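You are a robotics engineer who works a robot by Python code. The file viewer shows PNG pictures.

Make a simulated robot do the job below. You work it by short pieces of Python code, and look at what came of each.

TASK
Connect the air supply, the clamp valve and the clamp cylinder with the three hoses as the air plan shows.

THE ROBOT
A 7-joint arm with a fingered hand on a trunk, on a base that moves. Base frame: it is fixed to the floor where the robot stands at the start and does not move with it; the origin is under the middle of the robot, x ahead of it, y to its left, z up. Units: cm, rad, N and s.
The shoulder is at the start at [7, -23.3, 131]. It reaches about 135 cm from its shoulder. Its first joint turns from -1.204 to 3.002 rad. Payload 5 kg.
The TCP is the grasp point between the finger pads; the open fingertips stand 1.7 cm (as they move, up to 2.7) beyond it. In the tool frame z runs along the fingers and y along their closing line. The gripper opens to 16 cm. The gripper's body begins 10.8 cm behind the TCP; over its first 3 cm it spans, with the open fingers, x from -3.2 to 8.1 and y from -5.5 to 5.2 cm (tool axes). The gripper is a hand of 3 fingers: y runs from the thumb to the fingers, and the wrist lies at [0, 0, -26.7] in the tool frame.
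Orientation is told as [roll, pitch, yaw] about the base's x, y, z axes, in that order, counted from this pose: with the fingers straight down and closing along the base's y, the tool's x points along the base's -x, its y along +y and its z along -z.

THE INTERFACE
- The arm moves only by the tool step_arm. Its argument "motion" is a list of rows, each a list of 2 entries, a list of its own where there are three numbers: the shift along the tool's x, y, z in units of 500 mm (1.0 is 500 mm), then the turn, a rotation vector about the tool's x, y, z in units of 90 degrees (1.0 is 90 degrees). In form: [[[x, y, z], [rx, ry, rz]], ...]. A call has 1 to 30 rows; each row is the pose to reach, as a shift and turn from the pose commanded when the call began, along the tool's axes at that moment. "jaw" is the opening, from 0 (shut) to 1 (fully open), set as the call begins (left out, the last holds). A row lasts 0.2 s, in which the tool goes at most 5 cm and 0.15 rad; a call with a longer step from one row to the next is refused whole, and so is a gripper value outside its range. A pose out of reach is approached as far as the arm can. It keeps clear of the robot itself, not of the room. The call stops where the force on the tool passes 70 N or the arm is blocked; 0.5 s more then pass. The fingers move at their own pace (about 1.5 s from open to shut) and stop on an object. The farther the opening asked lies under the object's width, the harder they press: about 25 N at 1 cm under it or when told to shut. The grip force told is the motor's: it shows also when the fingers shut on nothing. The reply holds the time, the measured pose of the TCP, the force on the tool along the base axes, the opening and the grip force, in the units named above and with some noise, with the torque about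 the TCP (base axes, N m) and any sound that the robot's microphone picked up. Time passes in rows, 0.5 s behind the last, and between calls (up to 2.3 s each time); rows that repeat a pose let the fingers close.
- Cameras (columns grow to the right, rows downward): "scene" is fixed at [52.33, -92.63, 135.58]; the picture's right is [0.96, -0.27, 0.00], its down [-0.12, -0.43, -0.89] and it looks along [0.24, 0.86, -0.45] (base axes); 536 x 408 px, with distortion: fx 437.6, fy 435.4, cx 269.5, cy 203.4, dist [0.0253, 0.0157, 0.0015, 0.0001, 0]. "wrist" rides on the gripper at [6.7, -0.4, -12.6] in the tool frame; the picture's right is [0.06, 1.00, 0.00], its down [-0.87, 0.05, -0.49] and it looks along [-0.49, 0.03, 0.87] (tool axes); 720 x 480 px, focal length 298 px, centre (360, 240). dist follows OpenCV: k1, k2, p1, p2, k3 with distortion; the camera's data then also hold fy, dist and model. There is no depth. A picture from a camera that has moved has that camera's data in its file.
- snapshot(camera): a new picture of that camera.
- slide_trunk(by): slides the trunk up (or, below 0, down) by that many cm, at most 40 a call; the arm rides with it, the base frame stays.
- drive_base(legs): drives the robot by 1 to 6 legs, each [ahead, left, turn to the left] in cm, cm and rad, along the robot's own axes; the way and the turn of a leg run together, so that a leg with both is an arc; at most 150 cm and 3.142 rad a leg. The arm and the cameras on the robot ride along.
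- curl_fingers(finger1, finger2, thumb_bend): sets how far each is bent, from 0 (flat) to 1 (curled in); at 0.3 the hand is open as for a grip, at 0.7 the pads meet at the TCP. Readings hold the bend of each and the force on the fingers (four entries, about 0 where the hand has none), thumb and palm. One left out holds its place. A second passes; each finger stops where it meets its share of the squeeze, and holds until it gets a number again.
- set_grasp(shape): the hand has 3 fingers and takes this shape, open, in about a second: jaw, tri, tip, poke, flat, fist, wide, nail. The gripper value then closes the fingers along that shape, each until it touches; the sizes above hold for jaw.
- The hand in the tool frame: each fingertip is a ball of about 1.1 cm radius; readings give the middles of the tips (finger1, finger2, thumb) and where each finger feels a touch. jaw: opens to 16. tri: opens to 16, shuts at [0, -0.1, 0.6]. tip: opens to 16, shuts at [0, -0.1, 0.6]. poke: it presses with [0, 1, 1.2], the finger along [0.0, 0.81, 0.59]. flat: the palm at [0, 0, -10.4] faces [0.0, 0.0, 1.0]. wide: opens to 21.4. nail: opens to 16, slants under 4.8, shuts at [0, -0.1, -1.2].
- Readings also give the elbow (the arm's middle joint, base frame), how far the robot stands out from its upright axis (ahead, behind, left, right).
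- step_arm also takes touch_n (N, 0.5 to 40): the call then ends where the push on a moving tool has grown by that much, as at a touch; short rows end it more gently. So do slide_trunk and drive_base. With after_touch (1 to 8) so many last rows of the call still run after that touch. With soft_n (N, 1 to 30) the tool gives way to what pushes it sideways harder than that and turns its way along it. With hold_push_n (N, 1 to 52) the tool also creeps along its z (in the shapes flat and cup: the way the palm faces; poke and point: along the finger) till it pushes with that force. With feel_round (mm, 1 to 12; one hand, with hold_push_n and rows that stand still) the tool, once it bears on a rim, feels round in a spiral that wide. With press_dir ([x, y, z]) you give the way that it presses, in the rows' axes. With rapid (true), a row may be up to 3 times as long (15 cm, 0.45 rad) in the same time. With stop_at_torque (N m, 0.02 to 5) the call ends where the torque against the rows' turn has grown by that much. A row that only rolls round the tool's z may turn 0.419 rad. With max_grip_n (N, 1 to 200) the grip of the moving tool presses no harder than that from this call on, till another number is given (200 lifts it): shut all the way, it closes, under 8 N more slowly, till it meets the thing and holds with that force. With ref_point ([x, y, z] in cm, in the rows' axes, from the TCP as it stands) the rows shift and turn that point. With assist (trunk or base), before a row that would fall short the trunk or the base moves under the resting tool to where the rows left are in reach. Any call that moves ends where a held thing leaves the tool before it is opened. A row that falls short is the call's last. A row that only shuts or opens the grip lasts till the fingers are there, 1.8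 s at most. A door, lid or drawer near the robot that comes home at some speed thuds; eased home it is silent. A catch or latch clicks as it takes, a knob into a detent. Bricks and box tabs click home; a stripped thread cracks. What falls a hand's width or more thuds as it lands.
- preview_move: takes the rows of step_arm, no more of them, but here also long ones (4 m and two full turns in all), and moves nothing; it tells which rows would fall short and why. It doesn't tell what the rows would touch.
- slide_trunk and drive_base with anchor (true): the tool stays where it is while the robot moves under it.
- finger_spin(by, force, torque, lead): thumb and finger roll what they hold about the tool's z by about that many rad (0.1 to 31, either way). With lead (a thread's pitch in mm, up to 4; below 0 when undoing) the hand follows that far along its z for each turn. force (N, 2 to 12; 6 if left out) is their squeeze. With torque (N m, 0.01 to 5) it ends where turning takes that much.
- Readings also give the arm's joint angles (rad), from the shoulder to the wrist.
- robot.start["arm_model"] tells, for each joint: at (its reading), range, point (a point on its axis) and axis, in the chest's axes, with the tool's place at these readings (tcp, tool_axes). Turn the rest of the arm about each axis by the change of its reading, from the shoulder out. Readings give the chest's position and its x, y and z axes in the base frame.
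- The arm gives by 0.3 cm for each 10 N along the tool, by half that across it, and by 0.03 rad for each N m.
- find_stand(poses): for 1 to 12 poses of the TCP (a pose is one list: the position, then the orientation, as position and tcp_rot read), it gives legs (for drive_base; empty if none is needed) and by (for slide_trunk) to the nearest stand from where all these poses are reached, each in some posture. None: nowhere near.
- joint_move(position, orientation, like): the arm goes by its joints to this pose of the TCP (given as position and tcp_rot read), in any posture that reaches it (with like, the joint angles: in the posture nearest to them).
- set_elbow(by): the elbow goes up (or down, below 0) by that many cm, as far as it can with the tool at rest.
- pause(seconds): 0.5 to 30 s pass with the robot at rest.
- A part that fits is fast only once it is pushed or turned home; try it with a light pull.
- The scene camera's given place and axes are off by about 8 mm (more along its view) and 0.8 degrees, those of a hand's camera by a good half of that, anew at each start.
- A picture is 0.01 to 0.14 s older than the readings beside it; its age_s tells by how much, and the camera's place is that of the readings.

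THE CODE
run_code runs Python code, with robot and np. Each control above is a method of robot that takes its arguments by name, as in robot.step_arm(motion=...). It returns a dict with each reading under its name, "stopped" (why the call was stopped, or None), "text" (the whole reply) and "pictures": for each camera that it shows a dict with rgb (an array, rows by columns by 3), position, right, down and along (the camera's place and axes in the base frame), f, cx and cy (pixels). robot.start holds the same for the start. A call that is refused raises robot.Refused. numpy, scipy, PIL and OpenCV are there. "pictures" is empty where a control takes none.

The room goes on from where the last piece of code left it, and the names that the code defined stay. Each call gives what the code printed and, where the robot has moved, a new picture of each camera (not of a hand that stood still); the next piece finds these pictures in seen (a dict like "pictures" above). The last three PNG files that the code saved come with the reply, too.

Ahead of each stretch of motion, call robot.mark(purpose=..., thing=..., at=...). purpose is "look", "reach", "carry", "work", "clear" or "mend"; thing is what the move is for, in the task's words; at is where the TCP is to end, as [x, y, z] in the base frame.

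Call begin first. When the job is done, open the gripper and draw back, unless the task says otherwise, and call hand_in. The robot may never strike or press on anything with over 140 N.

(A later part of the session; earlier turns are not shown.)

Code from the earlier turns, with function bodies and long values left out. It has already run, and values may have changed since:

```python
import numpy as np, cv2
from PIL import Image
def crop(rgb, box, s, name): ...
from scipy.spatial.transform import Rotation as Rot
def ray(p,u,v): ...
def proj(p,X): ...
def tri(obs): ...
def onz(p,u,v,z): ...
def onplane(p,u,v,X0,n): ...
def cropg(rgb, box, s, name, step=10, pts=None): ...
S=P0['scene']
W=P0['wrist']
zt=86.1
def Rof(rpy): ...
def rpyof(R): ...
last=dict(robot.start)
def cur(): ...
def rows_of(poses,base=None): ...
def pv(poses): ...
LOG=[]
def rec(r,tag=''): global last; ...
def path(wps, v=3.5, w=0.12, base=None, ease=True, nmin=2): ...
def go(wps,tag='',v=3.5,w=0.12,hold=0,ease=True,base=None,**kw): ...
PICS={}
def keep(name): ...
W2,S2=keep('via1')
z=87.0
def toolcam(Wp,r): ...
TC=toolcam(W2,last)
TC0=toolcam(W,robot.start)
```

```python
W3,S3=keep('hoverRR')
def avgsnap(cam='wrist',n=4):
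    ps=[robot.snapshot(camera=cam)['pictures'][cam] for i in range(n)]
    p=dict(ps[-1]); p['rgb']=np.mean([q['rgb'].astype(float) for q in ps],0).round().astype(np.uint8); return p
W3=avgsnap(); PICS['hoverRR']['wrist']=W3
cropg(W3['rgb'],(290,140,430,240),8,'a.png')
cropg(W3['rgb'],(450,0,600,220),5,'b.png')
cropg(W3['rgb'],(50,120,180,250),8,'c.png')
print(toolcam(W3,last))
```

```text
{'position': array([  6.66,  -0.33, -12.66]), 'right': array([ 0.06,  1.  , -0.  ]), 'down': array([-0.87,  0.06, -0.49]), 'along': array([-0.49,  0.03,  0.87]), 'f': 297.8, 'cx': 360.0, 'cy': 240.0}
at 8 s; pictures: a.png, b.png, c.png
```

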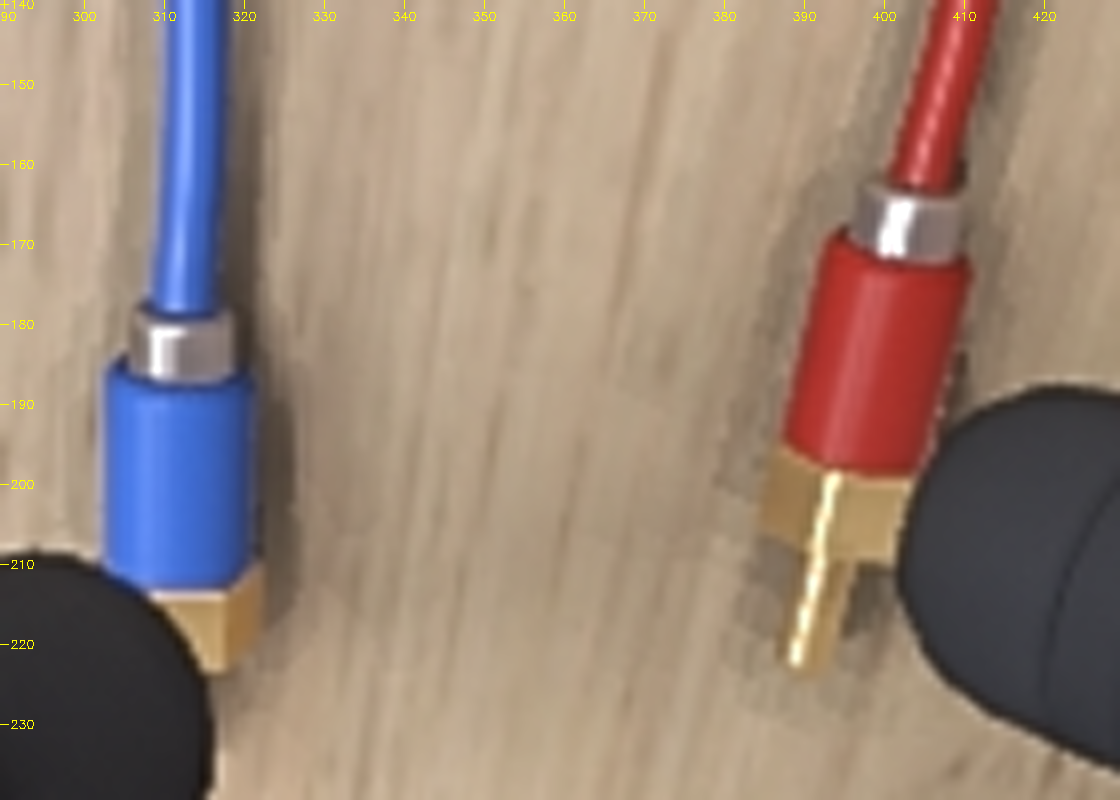

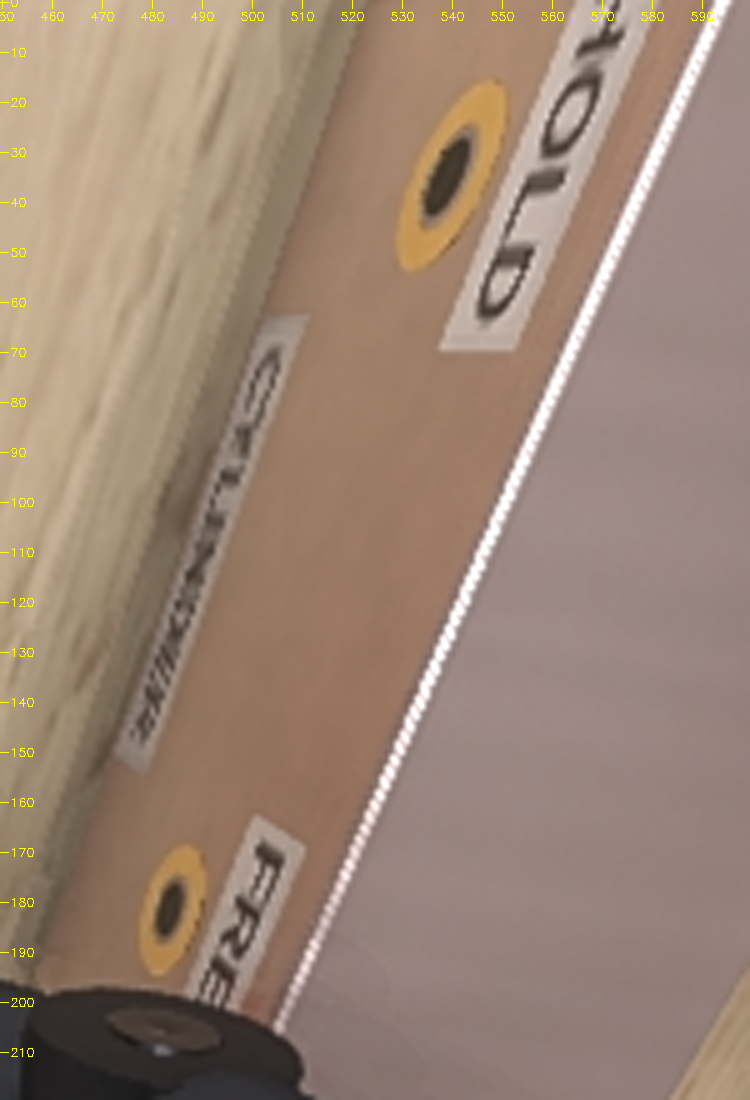

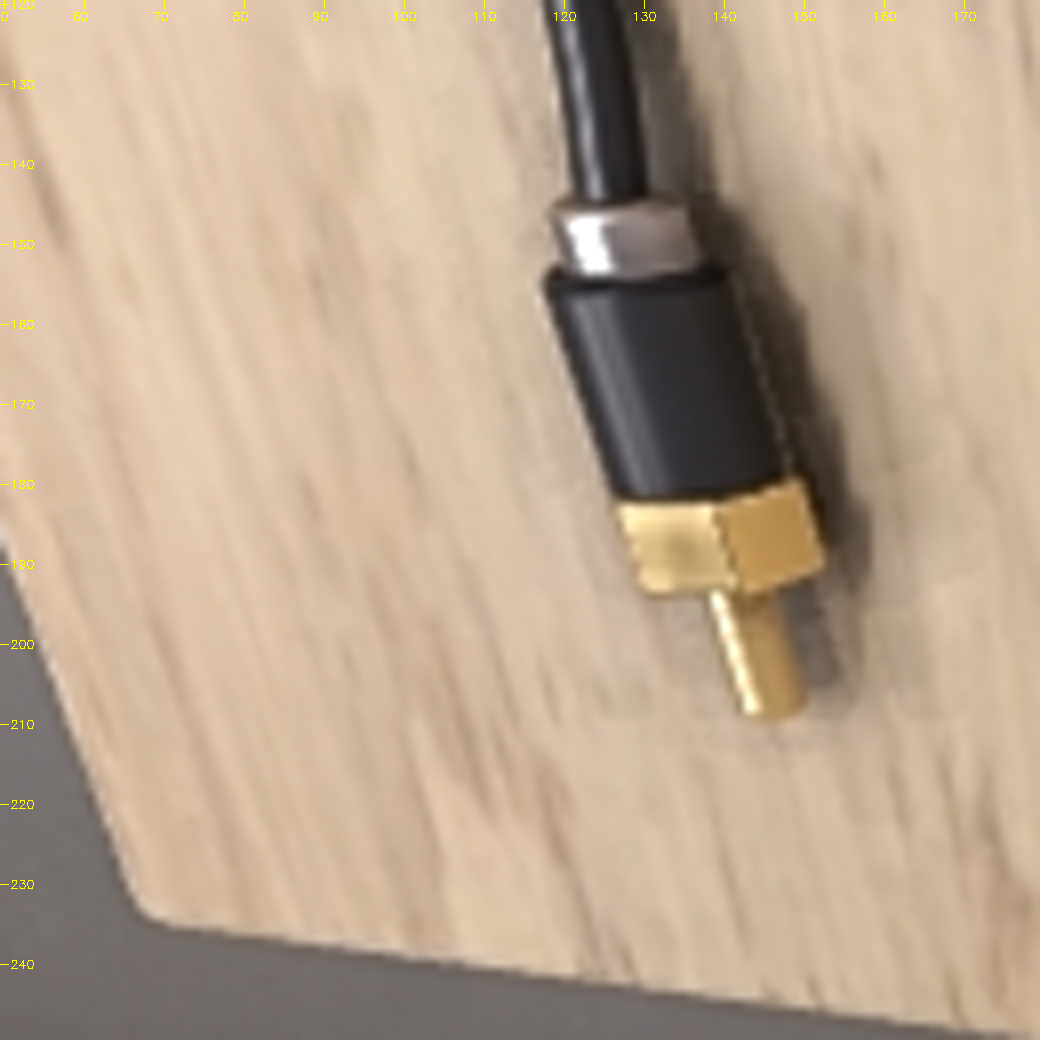

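```python
from scipy.ndimage import map_coordinates, gaussian_filter
from scipy.optimize import least_squares
def camdir(u,v):
    d=np.stack([(np.asarray(u,float)-360)/297.8,(np.asarray(v,float)-240)/297.8,np.ones_like(np.asarray(u,float))],-1); return d/np.linalg.norm(d,axis=-1,keepdims=True)
def tipfit(rgb,c,r,a0,a1):
    g=rgb.astype(float).mean(2); pts=[]
    for a in np.radians(np.arange(a0,a1,4)):
        t=np.arange(r-7,r+7,0.1); d=np.array([np.cos(a),np.sin(a)])
        pr=map_coordinates(g,[c[1]+t*d[1],c[0]+t*d[0]],order=1)
        gr=np.gradient(gaussian_filter(pr,5)); i=np.argmax(gr)
        if gr[i]>1.0 and 3<i<len(t)-4: pts.append(np.array(c)+t[i]*d)
    pts=np.array(pts); D=camdir(pts[:,0],pts[:,1])
    f=lambda x:(np.arccos(D@camdir(x[0],x[1]))-x[2])*298
    s=least_squares(f,[c[0],c[1],r/298],loss='soft_l1',f_scale=0.3)
    return s.x[:2],s.x[2],np.std(f(s.x)),pts
TIPOBS=[]
for nm,Wp,lst in [('via1',W2,[(0,(423.5,209.5),22,130,290),(1,(414.5,263),20,130,280),(2,(294.5,230.5),22,-90,45)]),('hov',W3,[(0,(423.5,209.5),22,130,290),(1,(414.5,263),20,130,280),(2,(294.5,230.5),22,-90,45)]),('start',W,[(0,(549,218),24,150,300),(1,(527,270),21,140,290),(2,(169,224),24,-110,30)])]:
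    ft=PICS['start' if nm=='start' else 'via1']['r']['fingertips']; allp=[]
    for i,c,r_,a0,a1 in lst:
        cc,ang,sd,pts=tipfit(Wp['rgb'],c,r_,a0,a1); allp+=list(pts)
        dist=np.linalg.norm(np.array(ft[i])-[6.67,-.37,-12.62])
        print(nm,i,cc,'rad cm',round(np.sin(ang)*dist,3),'sd',round(sd,2),'pred',proj(TC,ft[i]))
        TIPOBS.append((np.array(ft[i]),cc,ang))
    if nm=='start': cropg(Wp['rgb'],(120,170,600,310),2,'a.png',40,allp)
    if nm=='hov': cropg(Wp['rgb'],(260,170,460,300),5,'b.png',20,allp)
```

```text
via1 0 [423.2  209.46] rad cm 1.03 sd 0.2 pred [423.8  202.32]
via1 1 [414.48 262.93] rad cm 1.05 sd 0.24 pred [416.18 254.87]
via1 2 [292.77 231.95] rad cm 1.16 sd 0.17 pred [291.85 222.4 ]
hov 0 [423.17 209.31] rad cm 1.026 sd 0.38 pred [423.8  202.32]
hov 1 [414.59 262.89] rad cm 1.05 sd 0.24 pred [416.18 254.87]
hov 2 [292.77 231.86] rad cm 1.157 sd 0.16 pred [291.85 222.4 ]
start 0 [547.58 216.09] rad cm 1.033 sd 0.17 pred [546.11 206.97]
start 1 [527.08 269.44] rad cm 1.073 sd 0.33 pred [525.59 261.1 ]
start 2 [166.63 224.63] rad cm 1.167 sd 0.16 pred [167.08 217.56]
at 8 s; pictures: b.png, a.png
```

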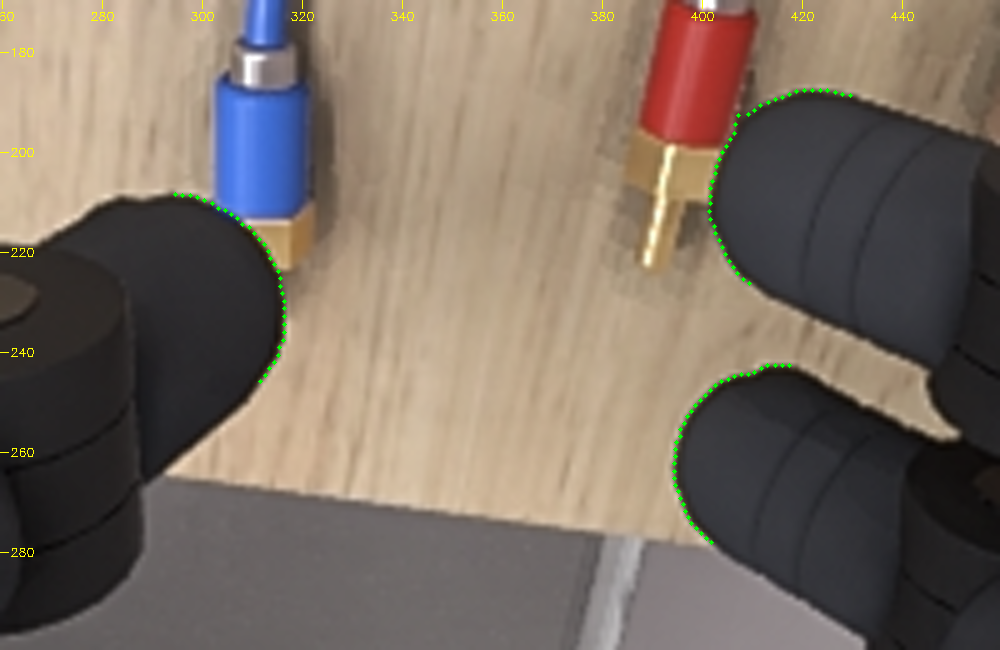

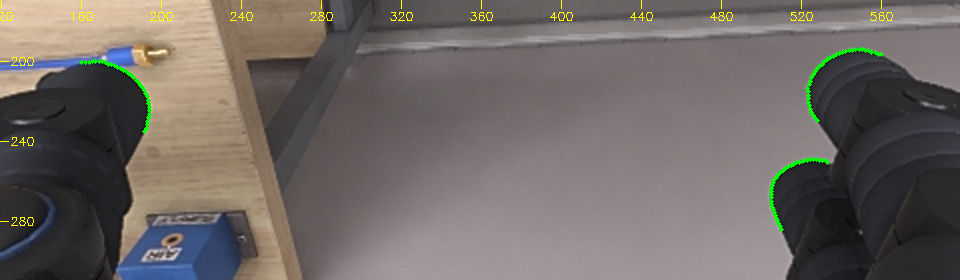

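```python
def projN(p,X):
    X=np.asarray(X,float)-p['position']
    z=X@p['along']; x=X@p['right']/z; y=X@p['down']/z
    if 'dist' in p:
        k1,k2,p1,p2,k3=p['dist']; r2=x*x+y*y; g=1+k1*r2+k2*r2*r2+k3*r2**3
        x,y=x*g+2*p1*x*y+p2*(r2+2*x*x), y*g+p1*(r2+2*y*y)+2*p2*x*y
    return np.stack([p['cx']+p['f']*x,p['cy']+p.get('fy',p['f'])*y],-1)
RES=0.08; X0,X1,Y0,Y1=54,110,-58,16
def ortho(p,z,res=RES,box=None):
    x0,x1,y0,y1=box or (X0,X1,Y0,Y1)
    xs=np.arange(x1,x0,-res); ys=np.arange(y1,y0,-res)
    G=np.stack(list(np.meshgrid(xs,ys,indexing='ij'))+[np.full((len(xs),len(ys)),z)],-1)
    uv=projN(p,G).astype(np.float32)
    return cv2.remap(p['rgb'],uv[...,0],uv[...,1],cv2.INTER_CUBIC),G
def fixcam(p,e):
    M=np.stack([p['right'],p['down'],p['along']],1).astype(float)
    U,_,Vt=np.linalg.svd(M);M=U@Vt
    q=dict(p); q['position']=np.array(p['position'])+M@e[:3]; M2=M@Rot.from_rotvec(e[3:6]).as_matrix()
    q['right'],q['down'],q['along']=M2.T; return q
ew=np.array([0,-0.38,0,0,0,0.])
O=[ortho(fixcam(p,ew),85.6)[0] for p in (W,W2,W3)]
Image.fromarray(O[0]).save('a.png');Image.fromarray(O[1]).save('b.png');Image.fromarray(O[2]).save('c.png')
```

```text
at 8 s; pictures: a.png, b.png, c.png
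```

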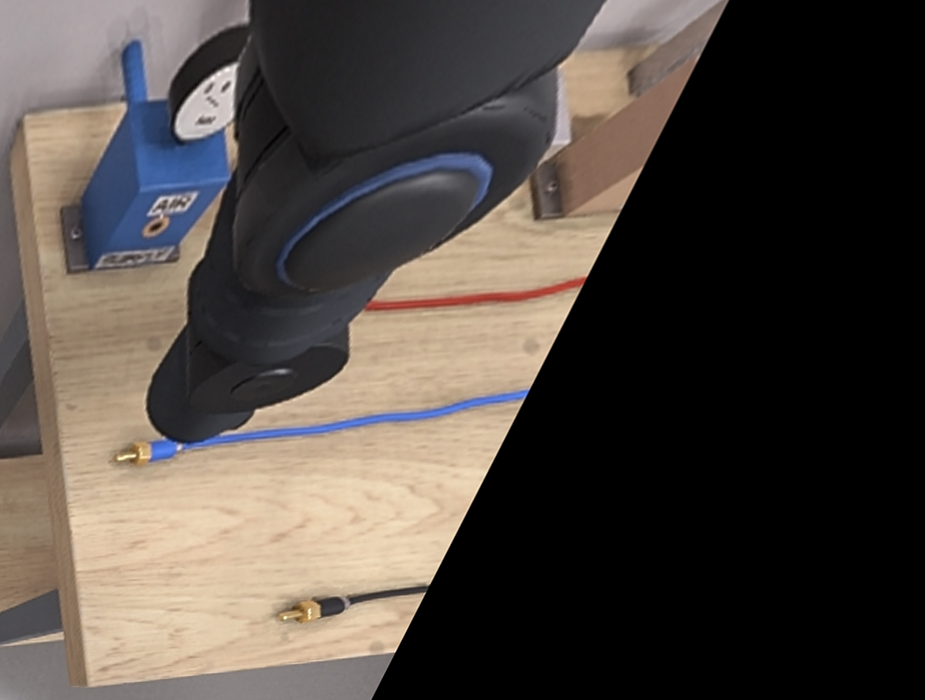

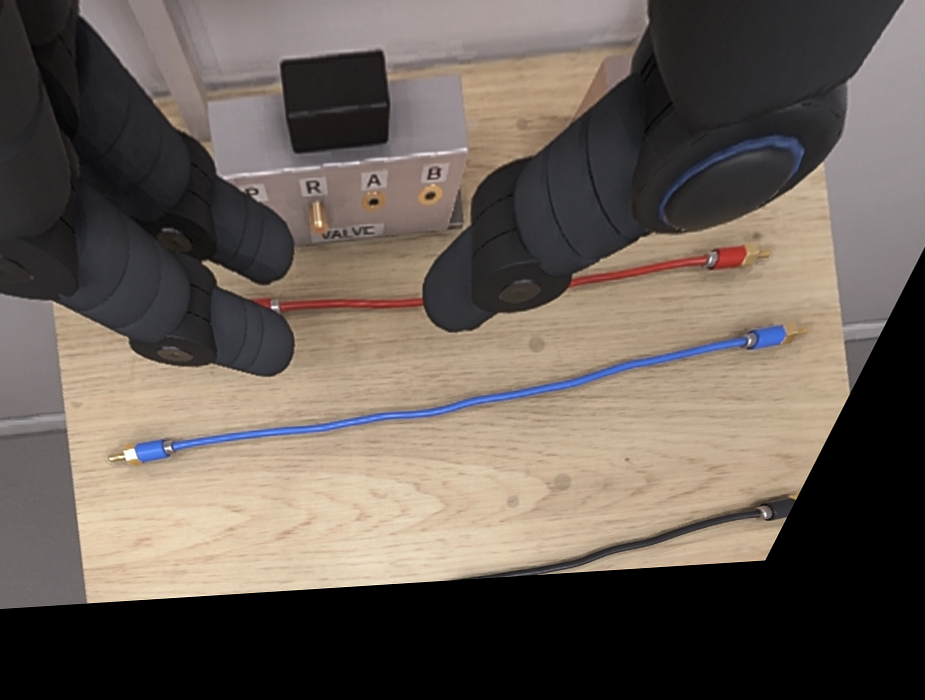

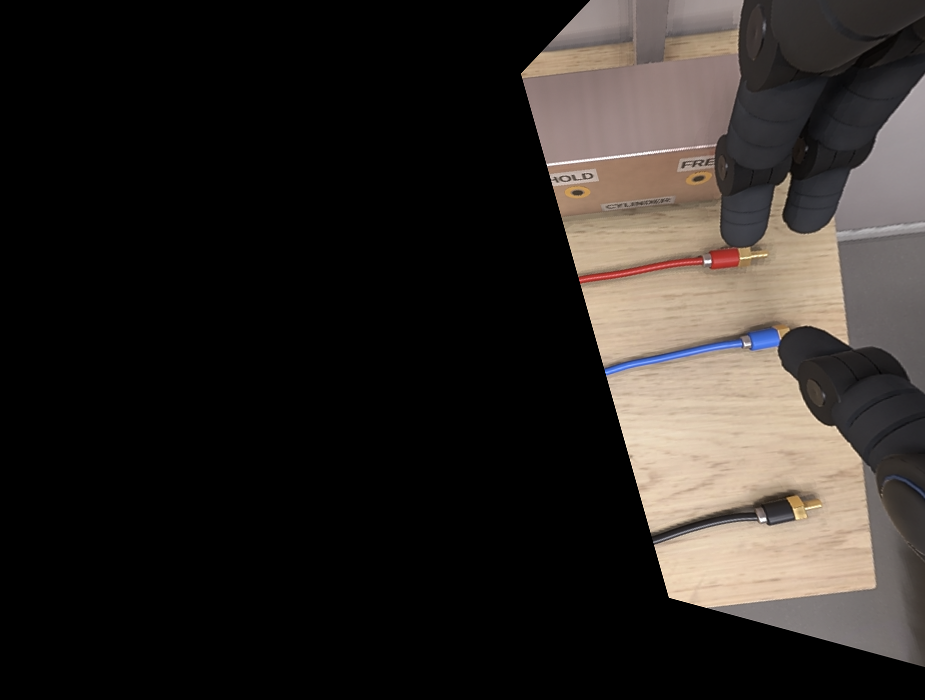

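```python
def woodmask(im):
    hsv=cv2.cvtColor(cv2.GaussianBlur(im,(0,0),1),cv2.COLOR_RGB2HSV)
    return (hsv[...,0]>=11)&(hsv[...,0]<=24)&(hsv[...,1]>35)&(hsv[...,1]<110)&(hsv[...,2]>125)
def tablemask(G):
    a=0.09; u=(G[...,0]-55.5)*np.cos(a)+(G[...,1]-9)*np.sin(a); v=-(G[...,0]-55.5)*np.sin(a)+(G[...,1]-9)*np.cos(a)
    return (u>1)&(u<31.5)&(v<-1)&(v>-62)
def prep(im,s=1.2):
    g=np.log(im.astype(np.float32).mean(2)+5); return cv2.GaussianBlur(g,(0,0),s)-cv2.GaussianBlur(g,(0,0),7)
def match(pa,pb,ea,eb,z,h=22,sr=10,thr=0.72,s=1.2):
    A,G=ortho(fixcam(pa,ea),z);B,_=ortho(fixcam(pb,eb),z)
    m=woodmask(A)&woodmask(B)&tablemask(G)
    m=cv2.erode(m.astype(np.uint8),np.ones((2*h+13,2*h+13),np.uint8))
    a,b=prep(A,s),prep(B,s); out=[]
    for i in range(h+sr+1,a.shape[0]-h-sr-1,16):
        for j in range(h+sr+1,a.shape[1]-h-sr-1,16):
            if not m[i,j]: continue
            c=cv2.matchTemplate(b[i-h-sr:i+h+sr+1,j-h-sr:j+h+sr+1],a[i-h:i+h+1,j-h:j+h+1],cv2.TM_CCOEFF_NORMED)
            k,l=np.unravel_index(c.argmax(),c.shape)
            if c[k,l]<thr or k in(0,2*sr) or l in (0,2*sr): continue
            cy=c[k-1,l]-2*c[k,l]+c[k+1,l]; cx=c[k,l-1]-2*c[k,l]+c[k,l+1]
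            if cx>-0.008: continue
            dk=k-sr+0.5*(c[k-1,l]-c[k+1,l])/cy; dl=l-sr+0.5*(c[k,l-1]-c[k,l+1])/cx
            Xa=G[i,j]; Xb=Xa+np.array([-dk*RES,-dl*RES,0])
            out.append(np.r_[projN(fixcam(pa,ea),Xa),projN(fixcam(pb,eb),Xb),Xb[:2]-Xa[:2]])
    return np.array(out)
M01=match(W,W2,ew,ew,85.6); M12=match(W2,W3,ew,ew,85.6)
for M in (M01,M12): print(len(M), np.median(M[:,4:],0),M[:,4:].std(0))
```

```text
109 [ 0.21 -0.45] [0.02 0.02]
41 [ 0.24 -0.25] [0.01 0.02]
at 8 s; pictures: none, as the robot has not moved
```

```python
VIEW={'S':S,'w0':W,'w1':W2,'w2':W3}
# nominal tool-frame camera: mean over readings
tcs=[toolcam(W,robot.start),toolcam(W2,LOG[2][1]),toolcam(W3,LOG[3][1])]
TCN=dict(tcs[0])
for k in ('position','right','down','along'): TCN[k]=np.mean([t[k] for t in tcs],0)
print({k:np.round(TCN[k],4).tolist() for k in ('position','right','down','along')})
PTS={'corner':{'S':(175.7,204),'w0':(194,57.3)},
 'AIR':{'S':(303.2,176.7),'w0':(205.6,289.2)},
 'supc1':{'S':(298.7,161.8),'w0':(215.7,302)},
 'supc2':{'S':(308.3,169.7),'w0':(178,304)},
 'B':{'S':(351.5,217.3),'w1':(312.3,282)},'A':{'S':(342,209.3),'w1':(345,280.7)},
 'valveTR':{'S':(358.3,208.3),'w1':(292,302)},
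 'HOLD':{'S':(388.8,248.5),'w2':(539.2,35)},'FREE':{'S':(416.3,271.3),'w2':(483.7,181.5)},
 'bktipR':{'S':(309.5,358.5),'w2':(146.5,207)},'rdtipR':{'S':(412.3,315.3),'w2':(390.3,222.3)},
 }
MATCH=[('w0','w1',M01),('w1','w2',M12)]
def raysN(p,uv):
    d=p['along']+np.outer((uv[:,0]-p['cx'])/p['f'],p['right'])+np.outer((uv[:,1]-p['cy'])/p['f'],p['down']); return d
def onzN(p,uv,z):
    d=raysN(p,uv); return p['position']+d*((z-p['position'][2])/d[:,2])[:,None]
def BA(sp=0.05,sr=0.0015,zprior=None,verbose=True):
    global ew,es,zt,PX,EV
    wv=[k for k in VIEW if k!='S']; names=list(PTS)
    x0=np.r_[np.zeros(12),85.6,np.zeros(6*len(wv)),np.concatenate([tri([(VIEW[k],*uv) for k,uv in PTS[n].items()])[0] for n in names])]
    def cams(x):
        C={'S':fixcam(S,x[6:12])}
        for i,k in enumerate(wv): C[k]=fixcam(fixcam(VIEW[k],x[13+6*i:19+6*i]),x[:6])
        return C
    def f(x):
        C=cams(x); R=[x[:3]/0.35,x[3:6]/0.007,x[6:9]/0.7,x[9:12]/0.012]
        for i in range(len(wv)): R+=[x[13+6*i:16+6*i]/sp,x[16+6*i:19+6*i]/sr]
        T=fixcam(TCN,x[:6])
        for X,uv,ang in TIPOBS: R.append((proj(T,X)-uv)/1.2)
        for a,b,M in MATCH:
            R.append((onzN(C[a],M[:,:2],x[12])-onzN(C[b],M[:,2:4],x[12]))[:,:2].ravel()/(0.03*max(1,np.sqrt(len(M)/15))))
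        o=13+6*len(wv)
        for i,n in enumerate(names):
            for k,uv in PTS[n].items(): R.append((proj(C[k],x[o+3*i:o+3*i+3])-uv)/0.5)
        if zprior: R.append([(x[12]-zprior[0])/zprior[1]])
        return np.concatenate(R)
    s=least_squares(f,x0,loss='soft_l1',f_scale=1.5); x=s.x
    sd=np.sqrt(np.diag(np.linalg.inv(s.jac.T@s.jac)))
    ew,es,zt=x[:6],x[6:12],x[12]; o=13+6*len(wv)
    PX={n:x[o+3*i:o+3*i+3] for i,n in enumerate(names)}; EV={k:x[13+6*i:19+6*i] for i,k in enumerate(wv)}
    if verbose:
        print('cost',s.cost,'ew',ew[:3],np.degrees(ew[3:]),'sd',sd[:3],np.degrees(sd[3:6]));print('es',es[:3],np.degrees(es[3:]),'zt',zt,sd[12])
        for k in wv: print(k,EV[k][:3],np.degrees(EV[k][3:]))
        C=cams(x)
        for i,n in enumerate(names): print(n,PX[n],sd[o+3*i:o+3*i+3],[np.round(proj(C[k],PX[n])-uv,1).tolist() for k,uv in PTS[n].items()])
        T=fixcam(TCN,ew); print([np.round(proj(T,X)-uv,1).tolist() for X,uv,a in TIPOBS])
    return cams(x)
C=BA()
```

```text
{'position': [6.6561, -0.3604, -12.6202], 'right': [0.0633, 0.998, -0.0004], 'down': [-0.8692, 0.0549, -0.4914], 'along': [-0.4904, 0.0314, 0.8709]}
cost 18.99638255952041 ew [ 0.02 -0.44  0.15] [ 0.05 -0.04 -0.1 ] sd [0.03 0.04 0.05] [0.11 0.08 0.09]
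es [ 0.    0.25 -0.58] [-0.45 -0.45  0.07] zt 85.05707290797775 0.08406235819619005
w0 [-0.01  0.    0.01] [-0.01  0.02 -0.02]
w1 [ 0.02  0.   -0.03] [-0.    0.    0.01]
w2 [ 0.   -0.01  0.02] [ 0. -0.  0.]
corner [55.15  8.82 85.03] [0.08 0.15 0.27] [[-0.1, 0.0], [-0.0, 0.0]]
AIR [88.3   6.17 89.72] [0.2  0.15 0.23] [[-0.2, 0.2], [-0.0, 0.2]]
supc1 [88.07  9.18 92.87] [0.21 0.14 0.23] [[0.0, -0.0], [0.0, -0.0]]
supc2 [88.72  3.29 92.97] [0.2  0.16 0.22] [[0.4, -0.4], [0.0, -0.3]]
B [ 91.01 -17.72  89.78] [0.2  0.08 0.27] [[-0.2, 0.2], [-0.0, 0.1]]
A [ 90.51 -13.81  89.85] [0.22 0.08 0.29] [[-0.2, 0.1], [-0.0, 0.1]]
valveTR [ 91.5  -19.55  92.9 ] [0.21 0.09 0.25] [[0.1, -0.1], [0.0, -0.0]]
HOLD [ 92.58 -31.14  89.9 ] [0.21 0.12 0.43] [[0.2, -0.1], [-0.0, -0.0]]
FREE [ 93.53 -38.94  89.82] [0.19 0.1  0.35] [[-0.1, 0.0], [0.0, 0.0]]
bktipR [ 70.09 -49.21  85.85] [0.16 0.16 0.24] [[-0.0, -0.0], [0.0, 0.0]]
rdtipR [ 89.64 -45.04  85.95] [0.11 0.16 0.33] [[0.1, -0.0], [-0.1, -0.0]]
[[0.7, 1.4], [1.7, -0.2], [-1.2, -1.5], [0.7, 1.5], [1.6, -0.1], [-1.2, -1.4], [-1.0, -0.5], [-1.2, -0.3], [-0.0, 0.8]]
at 8 s; pictures: none, as the robot has not moved
```

```python
c=C['w2']; za=zt+0.88
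def show(c,d):
    o={}
    for n,(u,v,z) in d.items(): o[n]=onz(c,u,v,z); print(n,o[n])
    return o
o=show(c,dict(fer_rear=(403.7,164,za+.5),sl_rear=(402,173.5,za+.75),hex_rear=(395.5,198.3,za+.8),face=(393,209.5,za+.9),tip=(390.3,222.5,za),slL1=(392.7,170,za),slR1=(411,173,za),slL2=(387.5,195,za),slR2=(405.5,197,za),ferL=(395.7,166,za),ferR=(410,168,za),nL=(388.3,215,za),nR=(395,216,za),hose1=(410,140,zt+.4),hoseL=(403,150,za-.2),hoseR=(411.3,151.5,za-.2),
  top1=(593,0,92.95),top2=(505,206,92.95),blue1=(313,170,zt+.6),blue2=(314,140,zt+.35),bl_fer=(312,180,za+.5),bl_face=(313,223.3,za+.85)))
d=o['top1']-o['top2']; print('edge heading',np.degrees(np.arctan2(d[1],d[0])))
n=np.array([d[1],-d[0],0]);n/=np.linalg.norm(n); print(n)
for k in ('fer_rear','face','tip','blue1','blue2'): print(k,(o['top1']-o[k])@n)
m1=(o['slL1']+o['slR1'])/2; d=o['tip']-m1; print('plug heading',np.degrees(np.arctan2(d[1],d[0])),m1)
```

```text
fer_rear [ 88.94 -40.03  86.44]
sl_rear [ 89.01 -40.67  86.69]
hex_rear [ 89.18 -42.64  86.74]
face [ 89.27 -43.54  86.84]
tip [ 89.65 -45.07  85.94]
slL1 [ 88.4  -40.8   85.94]
slR1 [ 89.82 -40.64  85.94]
slL2 [ 88.66 -42.82  85.94]
slR2 [ 90.09 -42.59  85.94]
ferL [ 88.52 -40.45  85.94]
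ferR [ 89.61 -40.3   85.94]
nL [ 89.27 -44.46  85.94]
nR [ 89.83 -44.4   85.94]
hose1 [ 88.99 -38.44  85.46]
hoseL [ 88.68 -39.22  85.74]
hoseR [ 89.32 -39.15  85.74]
top1 [ 92.64 -30.18  92.95]
top2 [ 93.76 -39.25  92.95]
blue1 [ 82.54 -42.55  85.66]
blue2 [ 82.15 -40.39  85.41]
bl_fer [ 82.68 -43.07  86.44]
bl_face [ 83.49 -46.46  86.79]
edge heading 97.02960124826336
[0.99 0.12 0.  ]
fer_rear 4.874645880768895
face 4.973364310561273
tip 4.784896038239962
blue1 11.534143105345098
blue2 11.660606370711172
plug heading -82.90471099009086 [ 89.11 -40.72  85.94]
at 8 s; pictures: none, as the robot has not moved
```

```python
TCN_R=np.stack([TCN['right'],TCN['down'],TCN['along']],1); U,_,Vt=np.linalg.svd(TCN_R); TCN_R=U@Vt
def pose_from_cam(p):
    M=np.stack([p['right'],p['down'],p['along']],1); U,_,Vt=np.linalg.svd(M); M=U@Vt
    R=M@TCN_R.T; return np.array(p['position'])-R@TCN['position'],R
def precise():
    return pose_from_cam(robot.snapshot(camera='wrist')['pictures']['wrist'])
def cur(): return precise()
p,R=precise(); print(p,rpyof(R))
yaw=np.radians(-75.9); yh=np.array([-np.sin(yaw),np.cos(yaw),0])
G=np.array([89.14,-40.99,0])-3.05*yh
robot.mark(purpose='reach',thing='red hose, right plug',at=[G[0],G[1],86.85])
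r=rec(robot.curl_fingers(finger1=0.485,finger2=0.485,thumb_bend=0.69),'curl')
```

```text
[ 86.06 -41.93  96.06] [ 0.   -0.   -1.36]
curl #4 stopped: None | time: 8.5 | position: [86.02, -41.94, 95.99] | tcp_rot: [0.002, -0.002, -1.358] | contact_force: [-0.5, 0.0, -0.4] | ft_torque: [0.07, 0.02, -0.02] | width: 5.51 | gripper_force: 0.0 | bend: [0.48, 0.48, 0.68] | finger forces: [0.0, 0.0, 0.0, 0.1, 0.0, 0.0] | fingertips: [[1.5, 5.37, 0.64], [-1.5, 5.36, 0.77], [0.02, -1.38, 0.58]] | joint angles: [1.95, 0.745, -2.203, 1.489, -1.225, 0.293, 2.066]
    mean force [0.15, -0.26, 0.1]
at 9 s; pictures: scene, wrist
```

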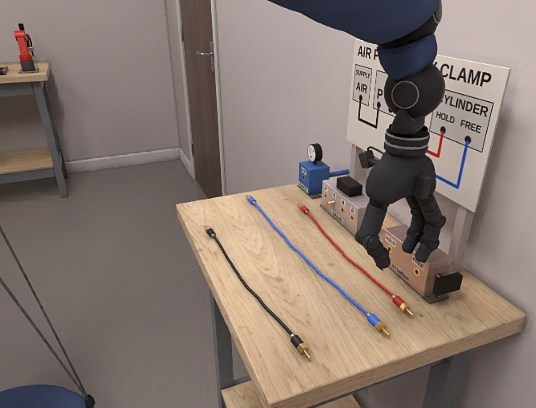

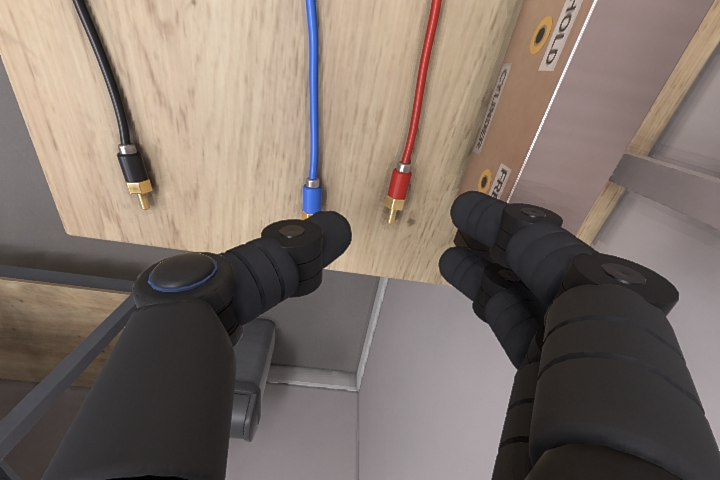

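```python
Rg=Rof([0,0,yaw])
ps=[(np.array([G[0],G[1],z]),Rg) for z in [95,93.5,92,90.5,89,88,87.5,87.2,87.0,86.85,86.7,86.55,86.4]]
ps.append((ps[-1][0]+[0,0,0.12],Rg))
r=rec(robot.step_arm(motion=rows_of(ps),touch_n=3,after_touch=1),'down')
print(r['text'][:300]); p,R=precise(); print(p,np.degrees(rpyof(R)),G)
```

```text
down #5 stopped: None | time: 11.7 | position: [86.22, -41.72, 92.07] | tcp_rot: [0.003, 0.004, -1.327] | contact_force: [-0.6, -0.3, 0.3] | ft_torque: [-0.01, -0.01, -0.03] | width: 5.51 | gripper_force: 0.2 | bend: [0.48, 0.47, 0.69] | finger forces: [0.0, 0.3, 0.0, 0.1, 0.0, 0.0] | fingertips: [[1.5, 5.37, 0.64], [-1.51, 5.59, 0.57], [0.02, -1.38, 0.58]] | joint angles: [1.892, 0.742, -2.194, 1.473, -1.189, 0.265, 2.037]
    touch [None, [-1.6, 7.61, -0.68], None]
    joints allow a turn about the tool's z of [1.047, -5.061]
    a touch in row 4; it went on from row 14 
time: 11.7
position: [86.22, -41.72, 92.07]
tcp_rot: [0.003, 0.004, -1.327]
contact_force: [-0.6, -0.3, 0.3]
ft_torque: [-0.01, -0.01, -0.03]
width: 5.51
gripper_force: 0.2
shape: fingers
bend: [0.48, 0.47, 0.69]
finger forces: [0.0, 0.3, 0.0, 0.1, 0.0, 0.0]
fingertips: [[1.5, 5.37, 0.64], [-1.51, 5
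[ 86.16 -41.66  92.02] [  0.08   0.09 -76.04] [ 86.18 -41.73   0.  ]
at 12 s; pictures: scene, wrist
```

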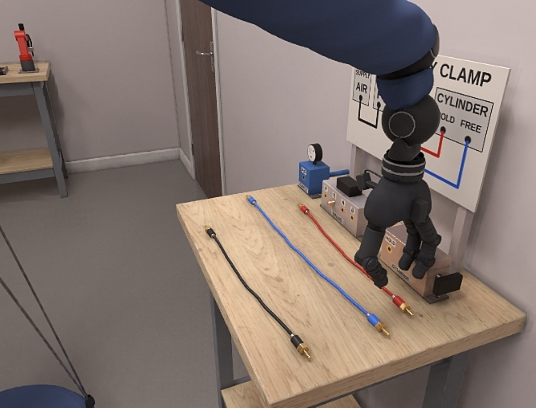

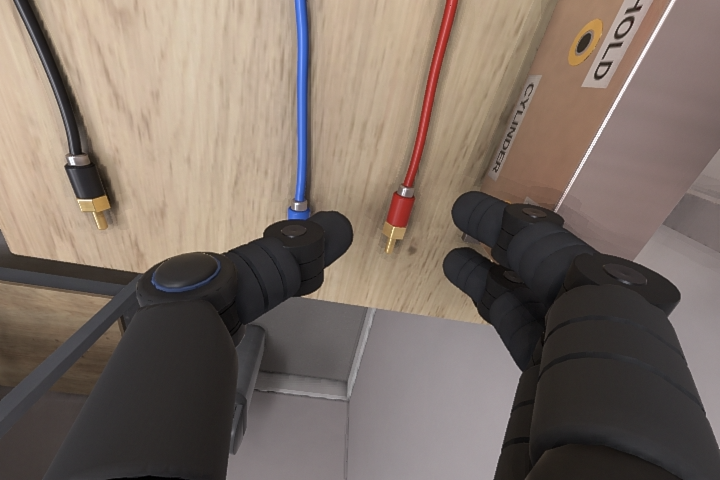

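```python
W4=avgsnap(); S4=avgsnap('scene'); PICS['down1']=dict(wrist=W4,scene=S4,r=last)
Sc=fixcam(S4,es); p,R=precise()
pts=[proj(Sc,p+R@np.array(t)) for t in last['fingertips']]+[proj(Sc,p+R@np.array([-1.6,7.61,-0.68]))]
cropg(S4['rgb'],(345,190,465,310),9,'a.png',10,pts)
cropg(W4['rgb'],(430,180,700,420),4,'b.png',20)
cropg(avgsnap('scene')['rgb']*0+PICS['hoverRR']['scene']['rgb'],(345,170,465,290),9,'c.png',10)
```

```text
at 12 s; pictures: a.png, b.png, c.png
```

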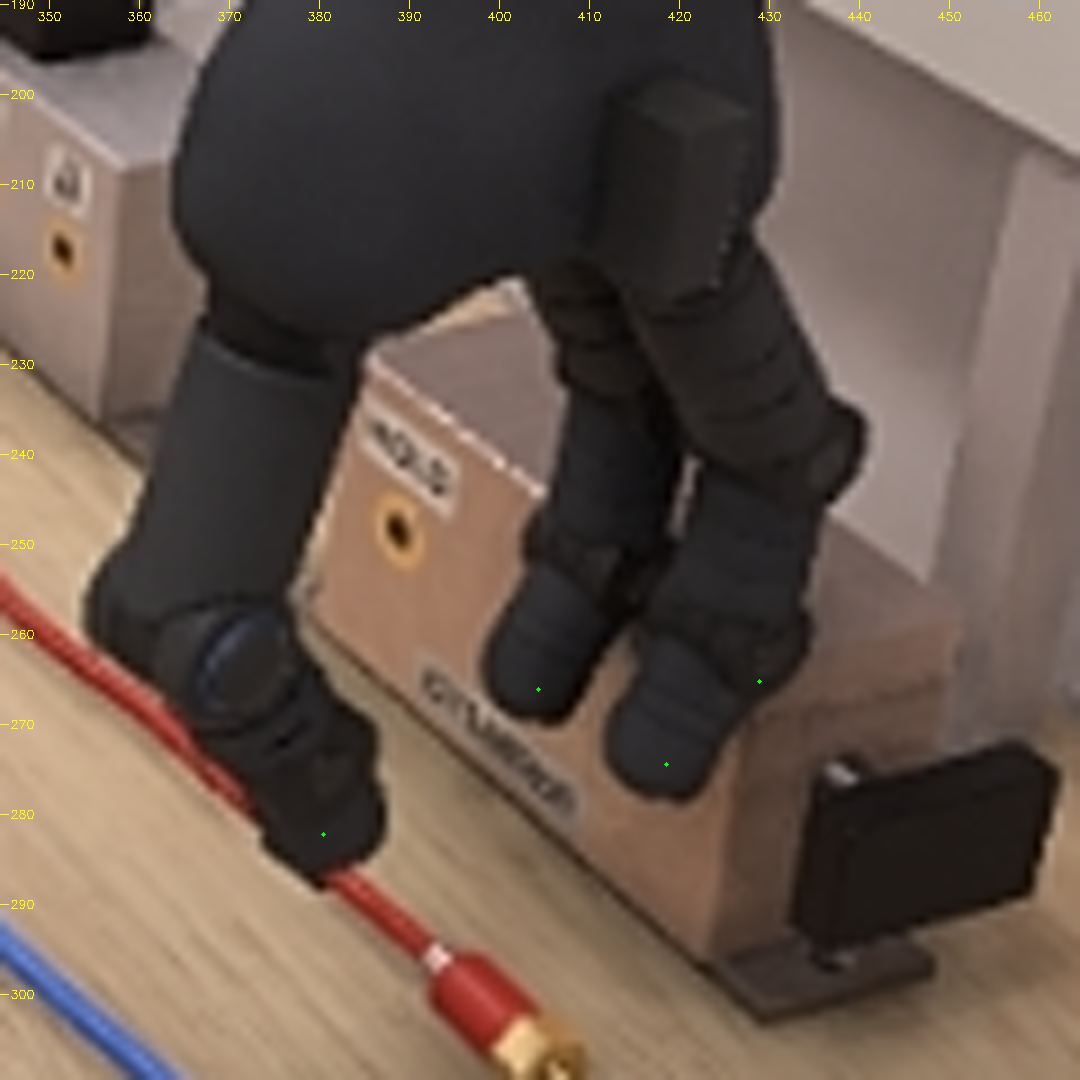

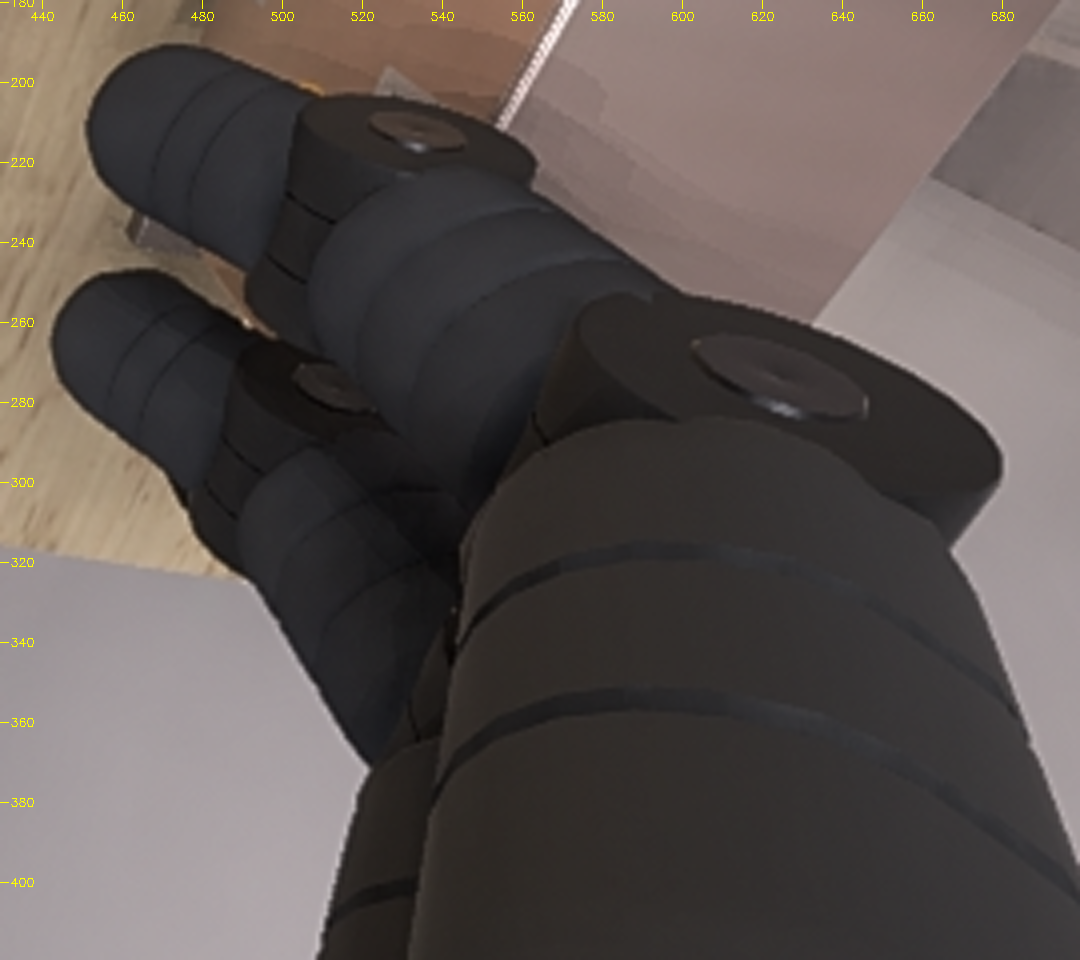

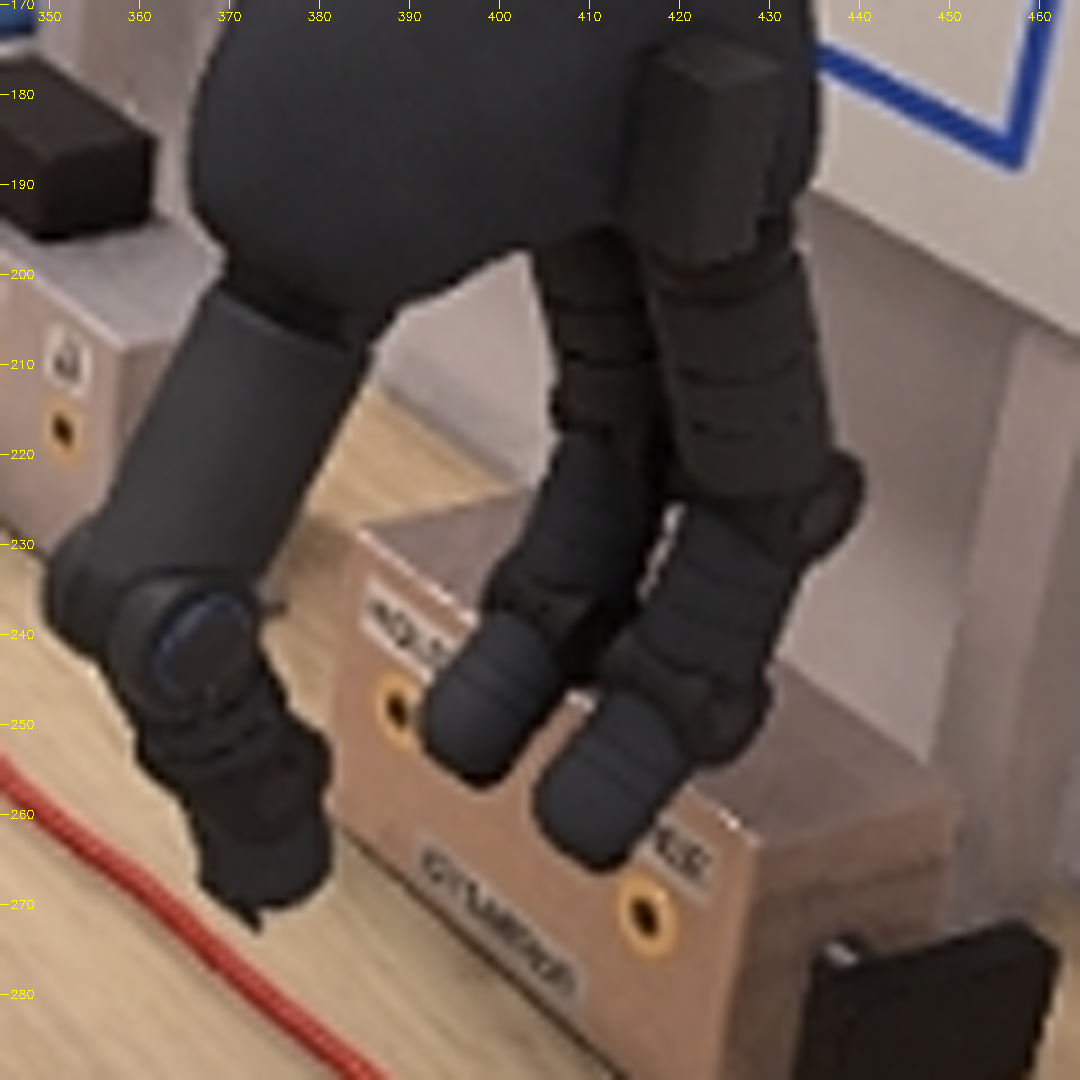

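```python
T=fixcam(TCN,ew); print(T['position'])
for x in (2.5,2.65,2.8):
    print(x,'f1 DIP',onplane(T,533.5,212,[x,0,0],[1,0,0]),onplane(T,563.5,221,[x,0,0],[1,0,0]),'f2 DIP',onplane(T,515,276,[x-3,0,0],[1,0,0]),'PIP',onplane(T,624,273,[x+.1,0,0],[1,0,0]),onplane(T,680,296,[x+.1,0,0],[1,0,0]))
    print('   w4: f1 DIP',onplane(T,480,206,[x,0,0],[1,0,0]),'f2 DIP',onplane(T,464,267,[x-3,0,0],[1,0,0]),'PIP',onplane(T,574,259,[x+.1,0,0],[1,0,0]))
    print('   open: f1 DIP',onplane(T,589,219,[x,0,0],[1,0,0]),'PIP',onplane(T,631,276,[x+.1,0,0],[1,0,0]))
for x in (1.25,1.4): print('thumb DIP',onplane(T,291,230,[x,0,0],[1,0,0]),'PIP',onplane(T,183,269,[x+.3,0,0],[1,0,0]),'w4',onplane(T,253,229,[x,0,0],[1,0,0]),onplane(T,138,277,[x+.3,0,0],[1,0,0]),'open',onplane(T,136,224,[x,0,0],[1,0,0]),onplane(T,107,283,[x+.3,0,0],[1,0,0]))
STool=dict(Sc); STool['position']=R.T@(Sc['position']-p)
for k in ('right','down','along'): STool[k]=R.T@Sc[k]
for n,(u,v,x) in dict(f2PIP=(437.5,241,-2.8),f2PIPout=(441,238,-2.8),f2DIP=(430,262,-2.65),f2DIPout=(435,259,-2.65),f2tip=(418,272,-1.5)).items(): print(n,onplane(STool,u,v,[x,0,0],[1,0,0]))
```

```text
[  6.96  -0.36 -12.28]
2.5 f1 DIP [ 2.5   6.96 -1.21] [ 2.5   7.75 -1.94] f2 DIP [-0.5   7.05 -1.47] PIP [ 2.6   7.25 -5.53] [ 2.6   7.97 -6.44]
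   w4: f1 DIP [ 2.5   4.86 -0.91] f2 DIP [-0.5   4.9  -0.97] PIP [ 2.6   6.22 -4.92]
   open: f1 DIP [ 2.5   9.   -1.59] PIP [ 2.6   7.34 -5.66]
2.65 f1 DIP [ 2.65  6.71 -1.58] [ 2.65  7.48 -2.29] f2 DIP [-0.35  6.9  -1.69] PIP [ 2.75  6.99 -5.76] [ 2.75  7.68 -6.64]
   w4: f1 DIP [ 2.65  4.69 -1.29] f2 DIP [-0.35  4.79 -1.2 ] PIP [ 2.75  5.99 -5.17]
   open: f1 DIP [ 2.65  8.69 -1.95] PIP [ 2.75  7.08 -5.89]
2.8 f1 DIP [ 2.8   6.46 -1.95] [ 2.8   7.21 -2.63] f2 DIP [-0.2   6.75 -1.9 ] PIP [ 2.9   6.72 -5.99] [ 2.9   7.39 -6.85]
   w4: f1 DIP [ 2.8   4.51 -1.68] f2 DIP [-0.2   4.69 -1.42] PIP [ 2.9   5.76 -5.43]
   open: f1 DIP [ 2.8   8.37 -2.31] PIP [ 2.9   6.81 -6.11]
thumb DIP [ 1.25 -2.79 -1.61] PIP [ 1.55 -5.28 -5.  ] w4 [ 1.25 -4.28 -1.71] [ 1.55 -6.28 -5.49] open [ 1.25 -8.76 -1.85] [ 1.55 -6.89 -5.81]
thumb DIP [ 1.4  -2.73 -1.89] PIP [ 1.7  -5.14 -5.21] w4 [ 1.4  -4.18 -1.99] [ 1.7  -6.11 -5.68] open [ 1.4  -8.54 -2.12] [ 1.7  -6.71 -5.99]
f2PIP [-2.8   6.98 -6.33]
f2PIPout [-2.8   7.68 -6.67]
f2DIP [-2.65  6.35 -2.4 ]
f2DIPout [-2.65  7.44 -2.62]
f2tip [-1.5   5.34 -0.03]
at 12 s; pictures: none, as the robot has not moved
```

```python
G=np.array([89.14,-40.99,0])-4.15*yh
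robot.mark(purpose='mend',thing='red hose, right plug',at=[G[0],G[1],92.1])
r=go([((G[0],G[1],92.1),Rg)],'shift')
r=rec(robot.curl_fingers(finger1=0.43,finger2=0.43,thumb_bend=0.72),'curl')
```

```text
shift #6 stopped: None | time: 12.4 | position: [85.23, -42.07, 92.04] | tcp_rot: [0.003, 0.004, -1.327] | contact_force: [-0.7, -0.2, 0.5] | ft_torque: [-0.05, 0.0, 0.01] | width: 5.51 | gripper_force: 0.0 | bend: [0.48, 0.48, 0.69] | finger forces: [0.1, 0.0, 0.1, 0.0, 0.1, 0.0] | fingertips: [[1.5, 5.37, 0.64], [-1.5, 5.42, 0.72], [0.02, -1.38, 0.58]] | joint angles: [1.897, 0.764, -2.192, 1.504, -1.19, 0.251, 2.044]
    joints allow a turn about the tool's z of [1.047, -5.061]
curl #7 stopped: None | time: 13.3 | position: [85.26, -42.05, 92.04] | tcp_rot: [0.002, 0.004, -1.327] | contact_force: [0.0, 0.3, 0.3] | ft_torque: [0.04, 0.02, 0.01] | width: 5.87 | gripper_force: 0.0 | bend: [0.43, 0.43, 0.72] | finger forces: [0.1, 0.0, 0.0, 0.1, 0.0, 0.0] | fingertips: [[1.52, 6.41, 0.58], [-1.55, 6.53, 0.56], [-0.04, -0.79, 0.37]] | joint angles: [1.895, 0.763, -2.192, 1.503, -1.192, 0.253, 2.042]
    mean force [0.15, -0.01, -0.19]
at 13 s; pictures: scene, wrist
```

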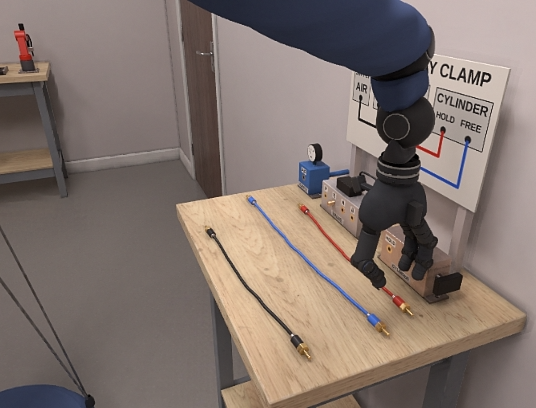

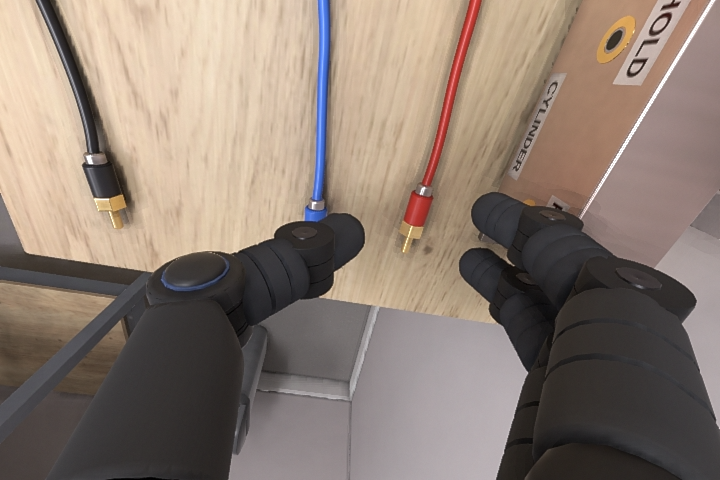

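```python
W5=avgsnap(); PICS['down2']=dict(wrist=W5,scene=seen['scene'],r=last)
robot.mark(purpose='reach',thing='red hose, right plug',at=[G[0],G[1],86.85])
ps=[(np.array([G[0],G[1],z]),Rg) for z in [91.3,90.3,89.3,88.3,87.6,87.2,87.0,86.85,86.7,86.55,86.4]]
ps.append((ps[-1][0]+[0,0,0.15],Rg))
r=rec(robot.step_arm(motion=rows_of(ps),touch_n=3,after_touch=1),'down')
p,R=precise(); print(p,np.degrees(rpyof(R)),G)
```

```text
down #8 stopped: None | time: 17.2 | position: [85.14, -42.17, 86.97] | tcp_rot: [0.002, 0.004, -1.327] | contact_force: [0.3, -1.0, 0.2] | ft_torque: [0.05, 0.03, -0.01] | width: 5.94 | gripper_force: 0.0 | bend: [0.43, 0.43, 0.72] | finger forces: [0.0, 0.1, 0.0, 0.1, 0.0, 0.0] | fingertips: [[1.43, 6.46, 0.62], [-1.55, 6.53, 0.56], [-0.04, -0.79, 0.37]] | joint angles: [1.834, 0.757, -2.203, 1.487, -1.134, 0.22, 2.046]
    joints allow a turn about the tool's z of [1.047, -5.061]
    a touch in row 11; it went on from row 12 
[ 84.88 -42.14  86.9 ] [  0.07   0.06 -76.08] [ 85.12 -42.     0.  ]
at 17 s; pictures: scene, wrist
```

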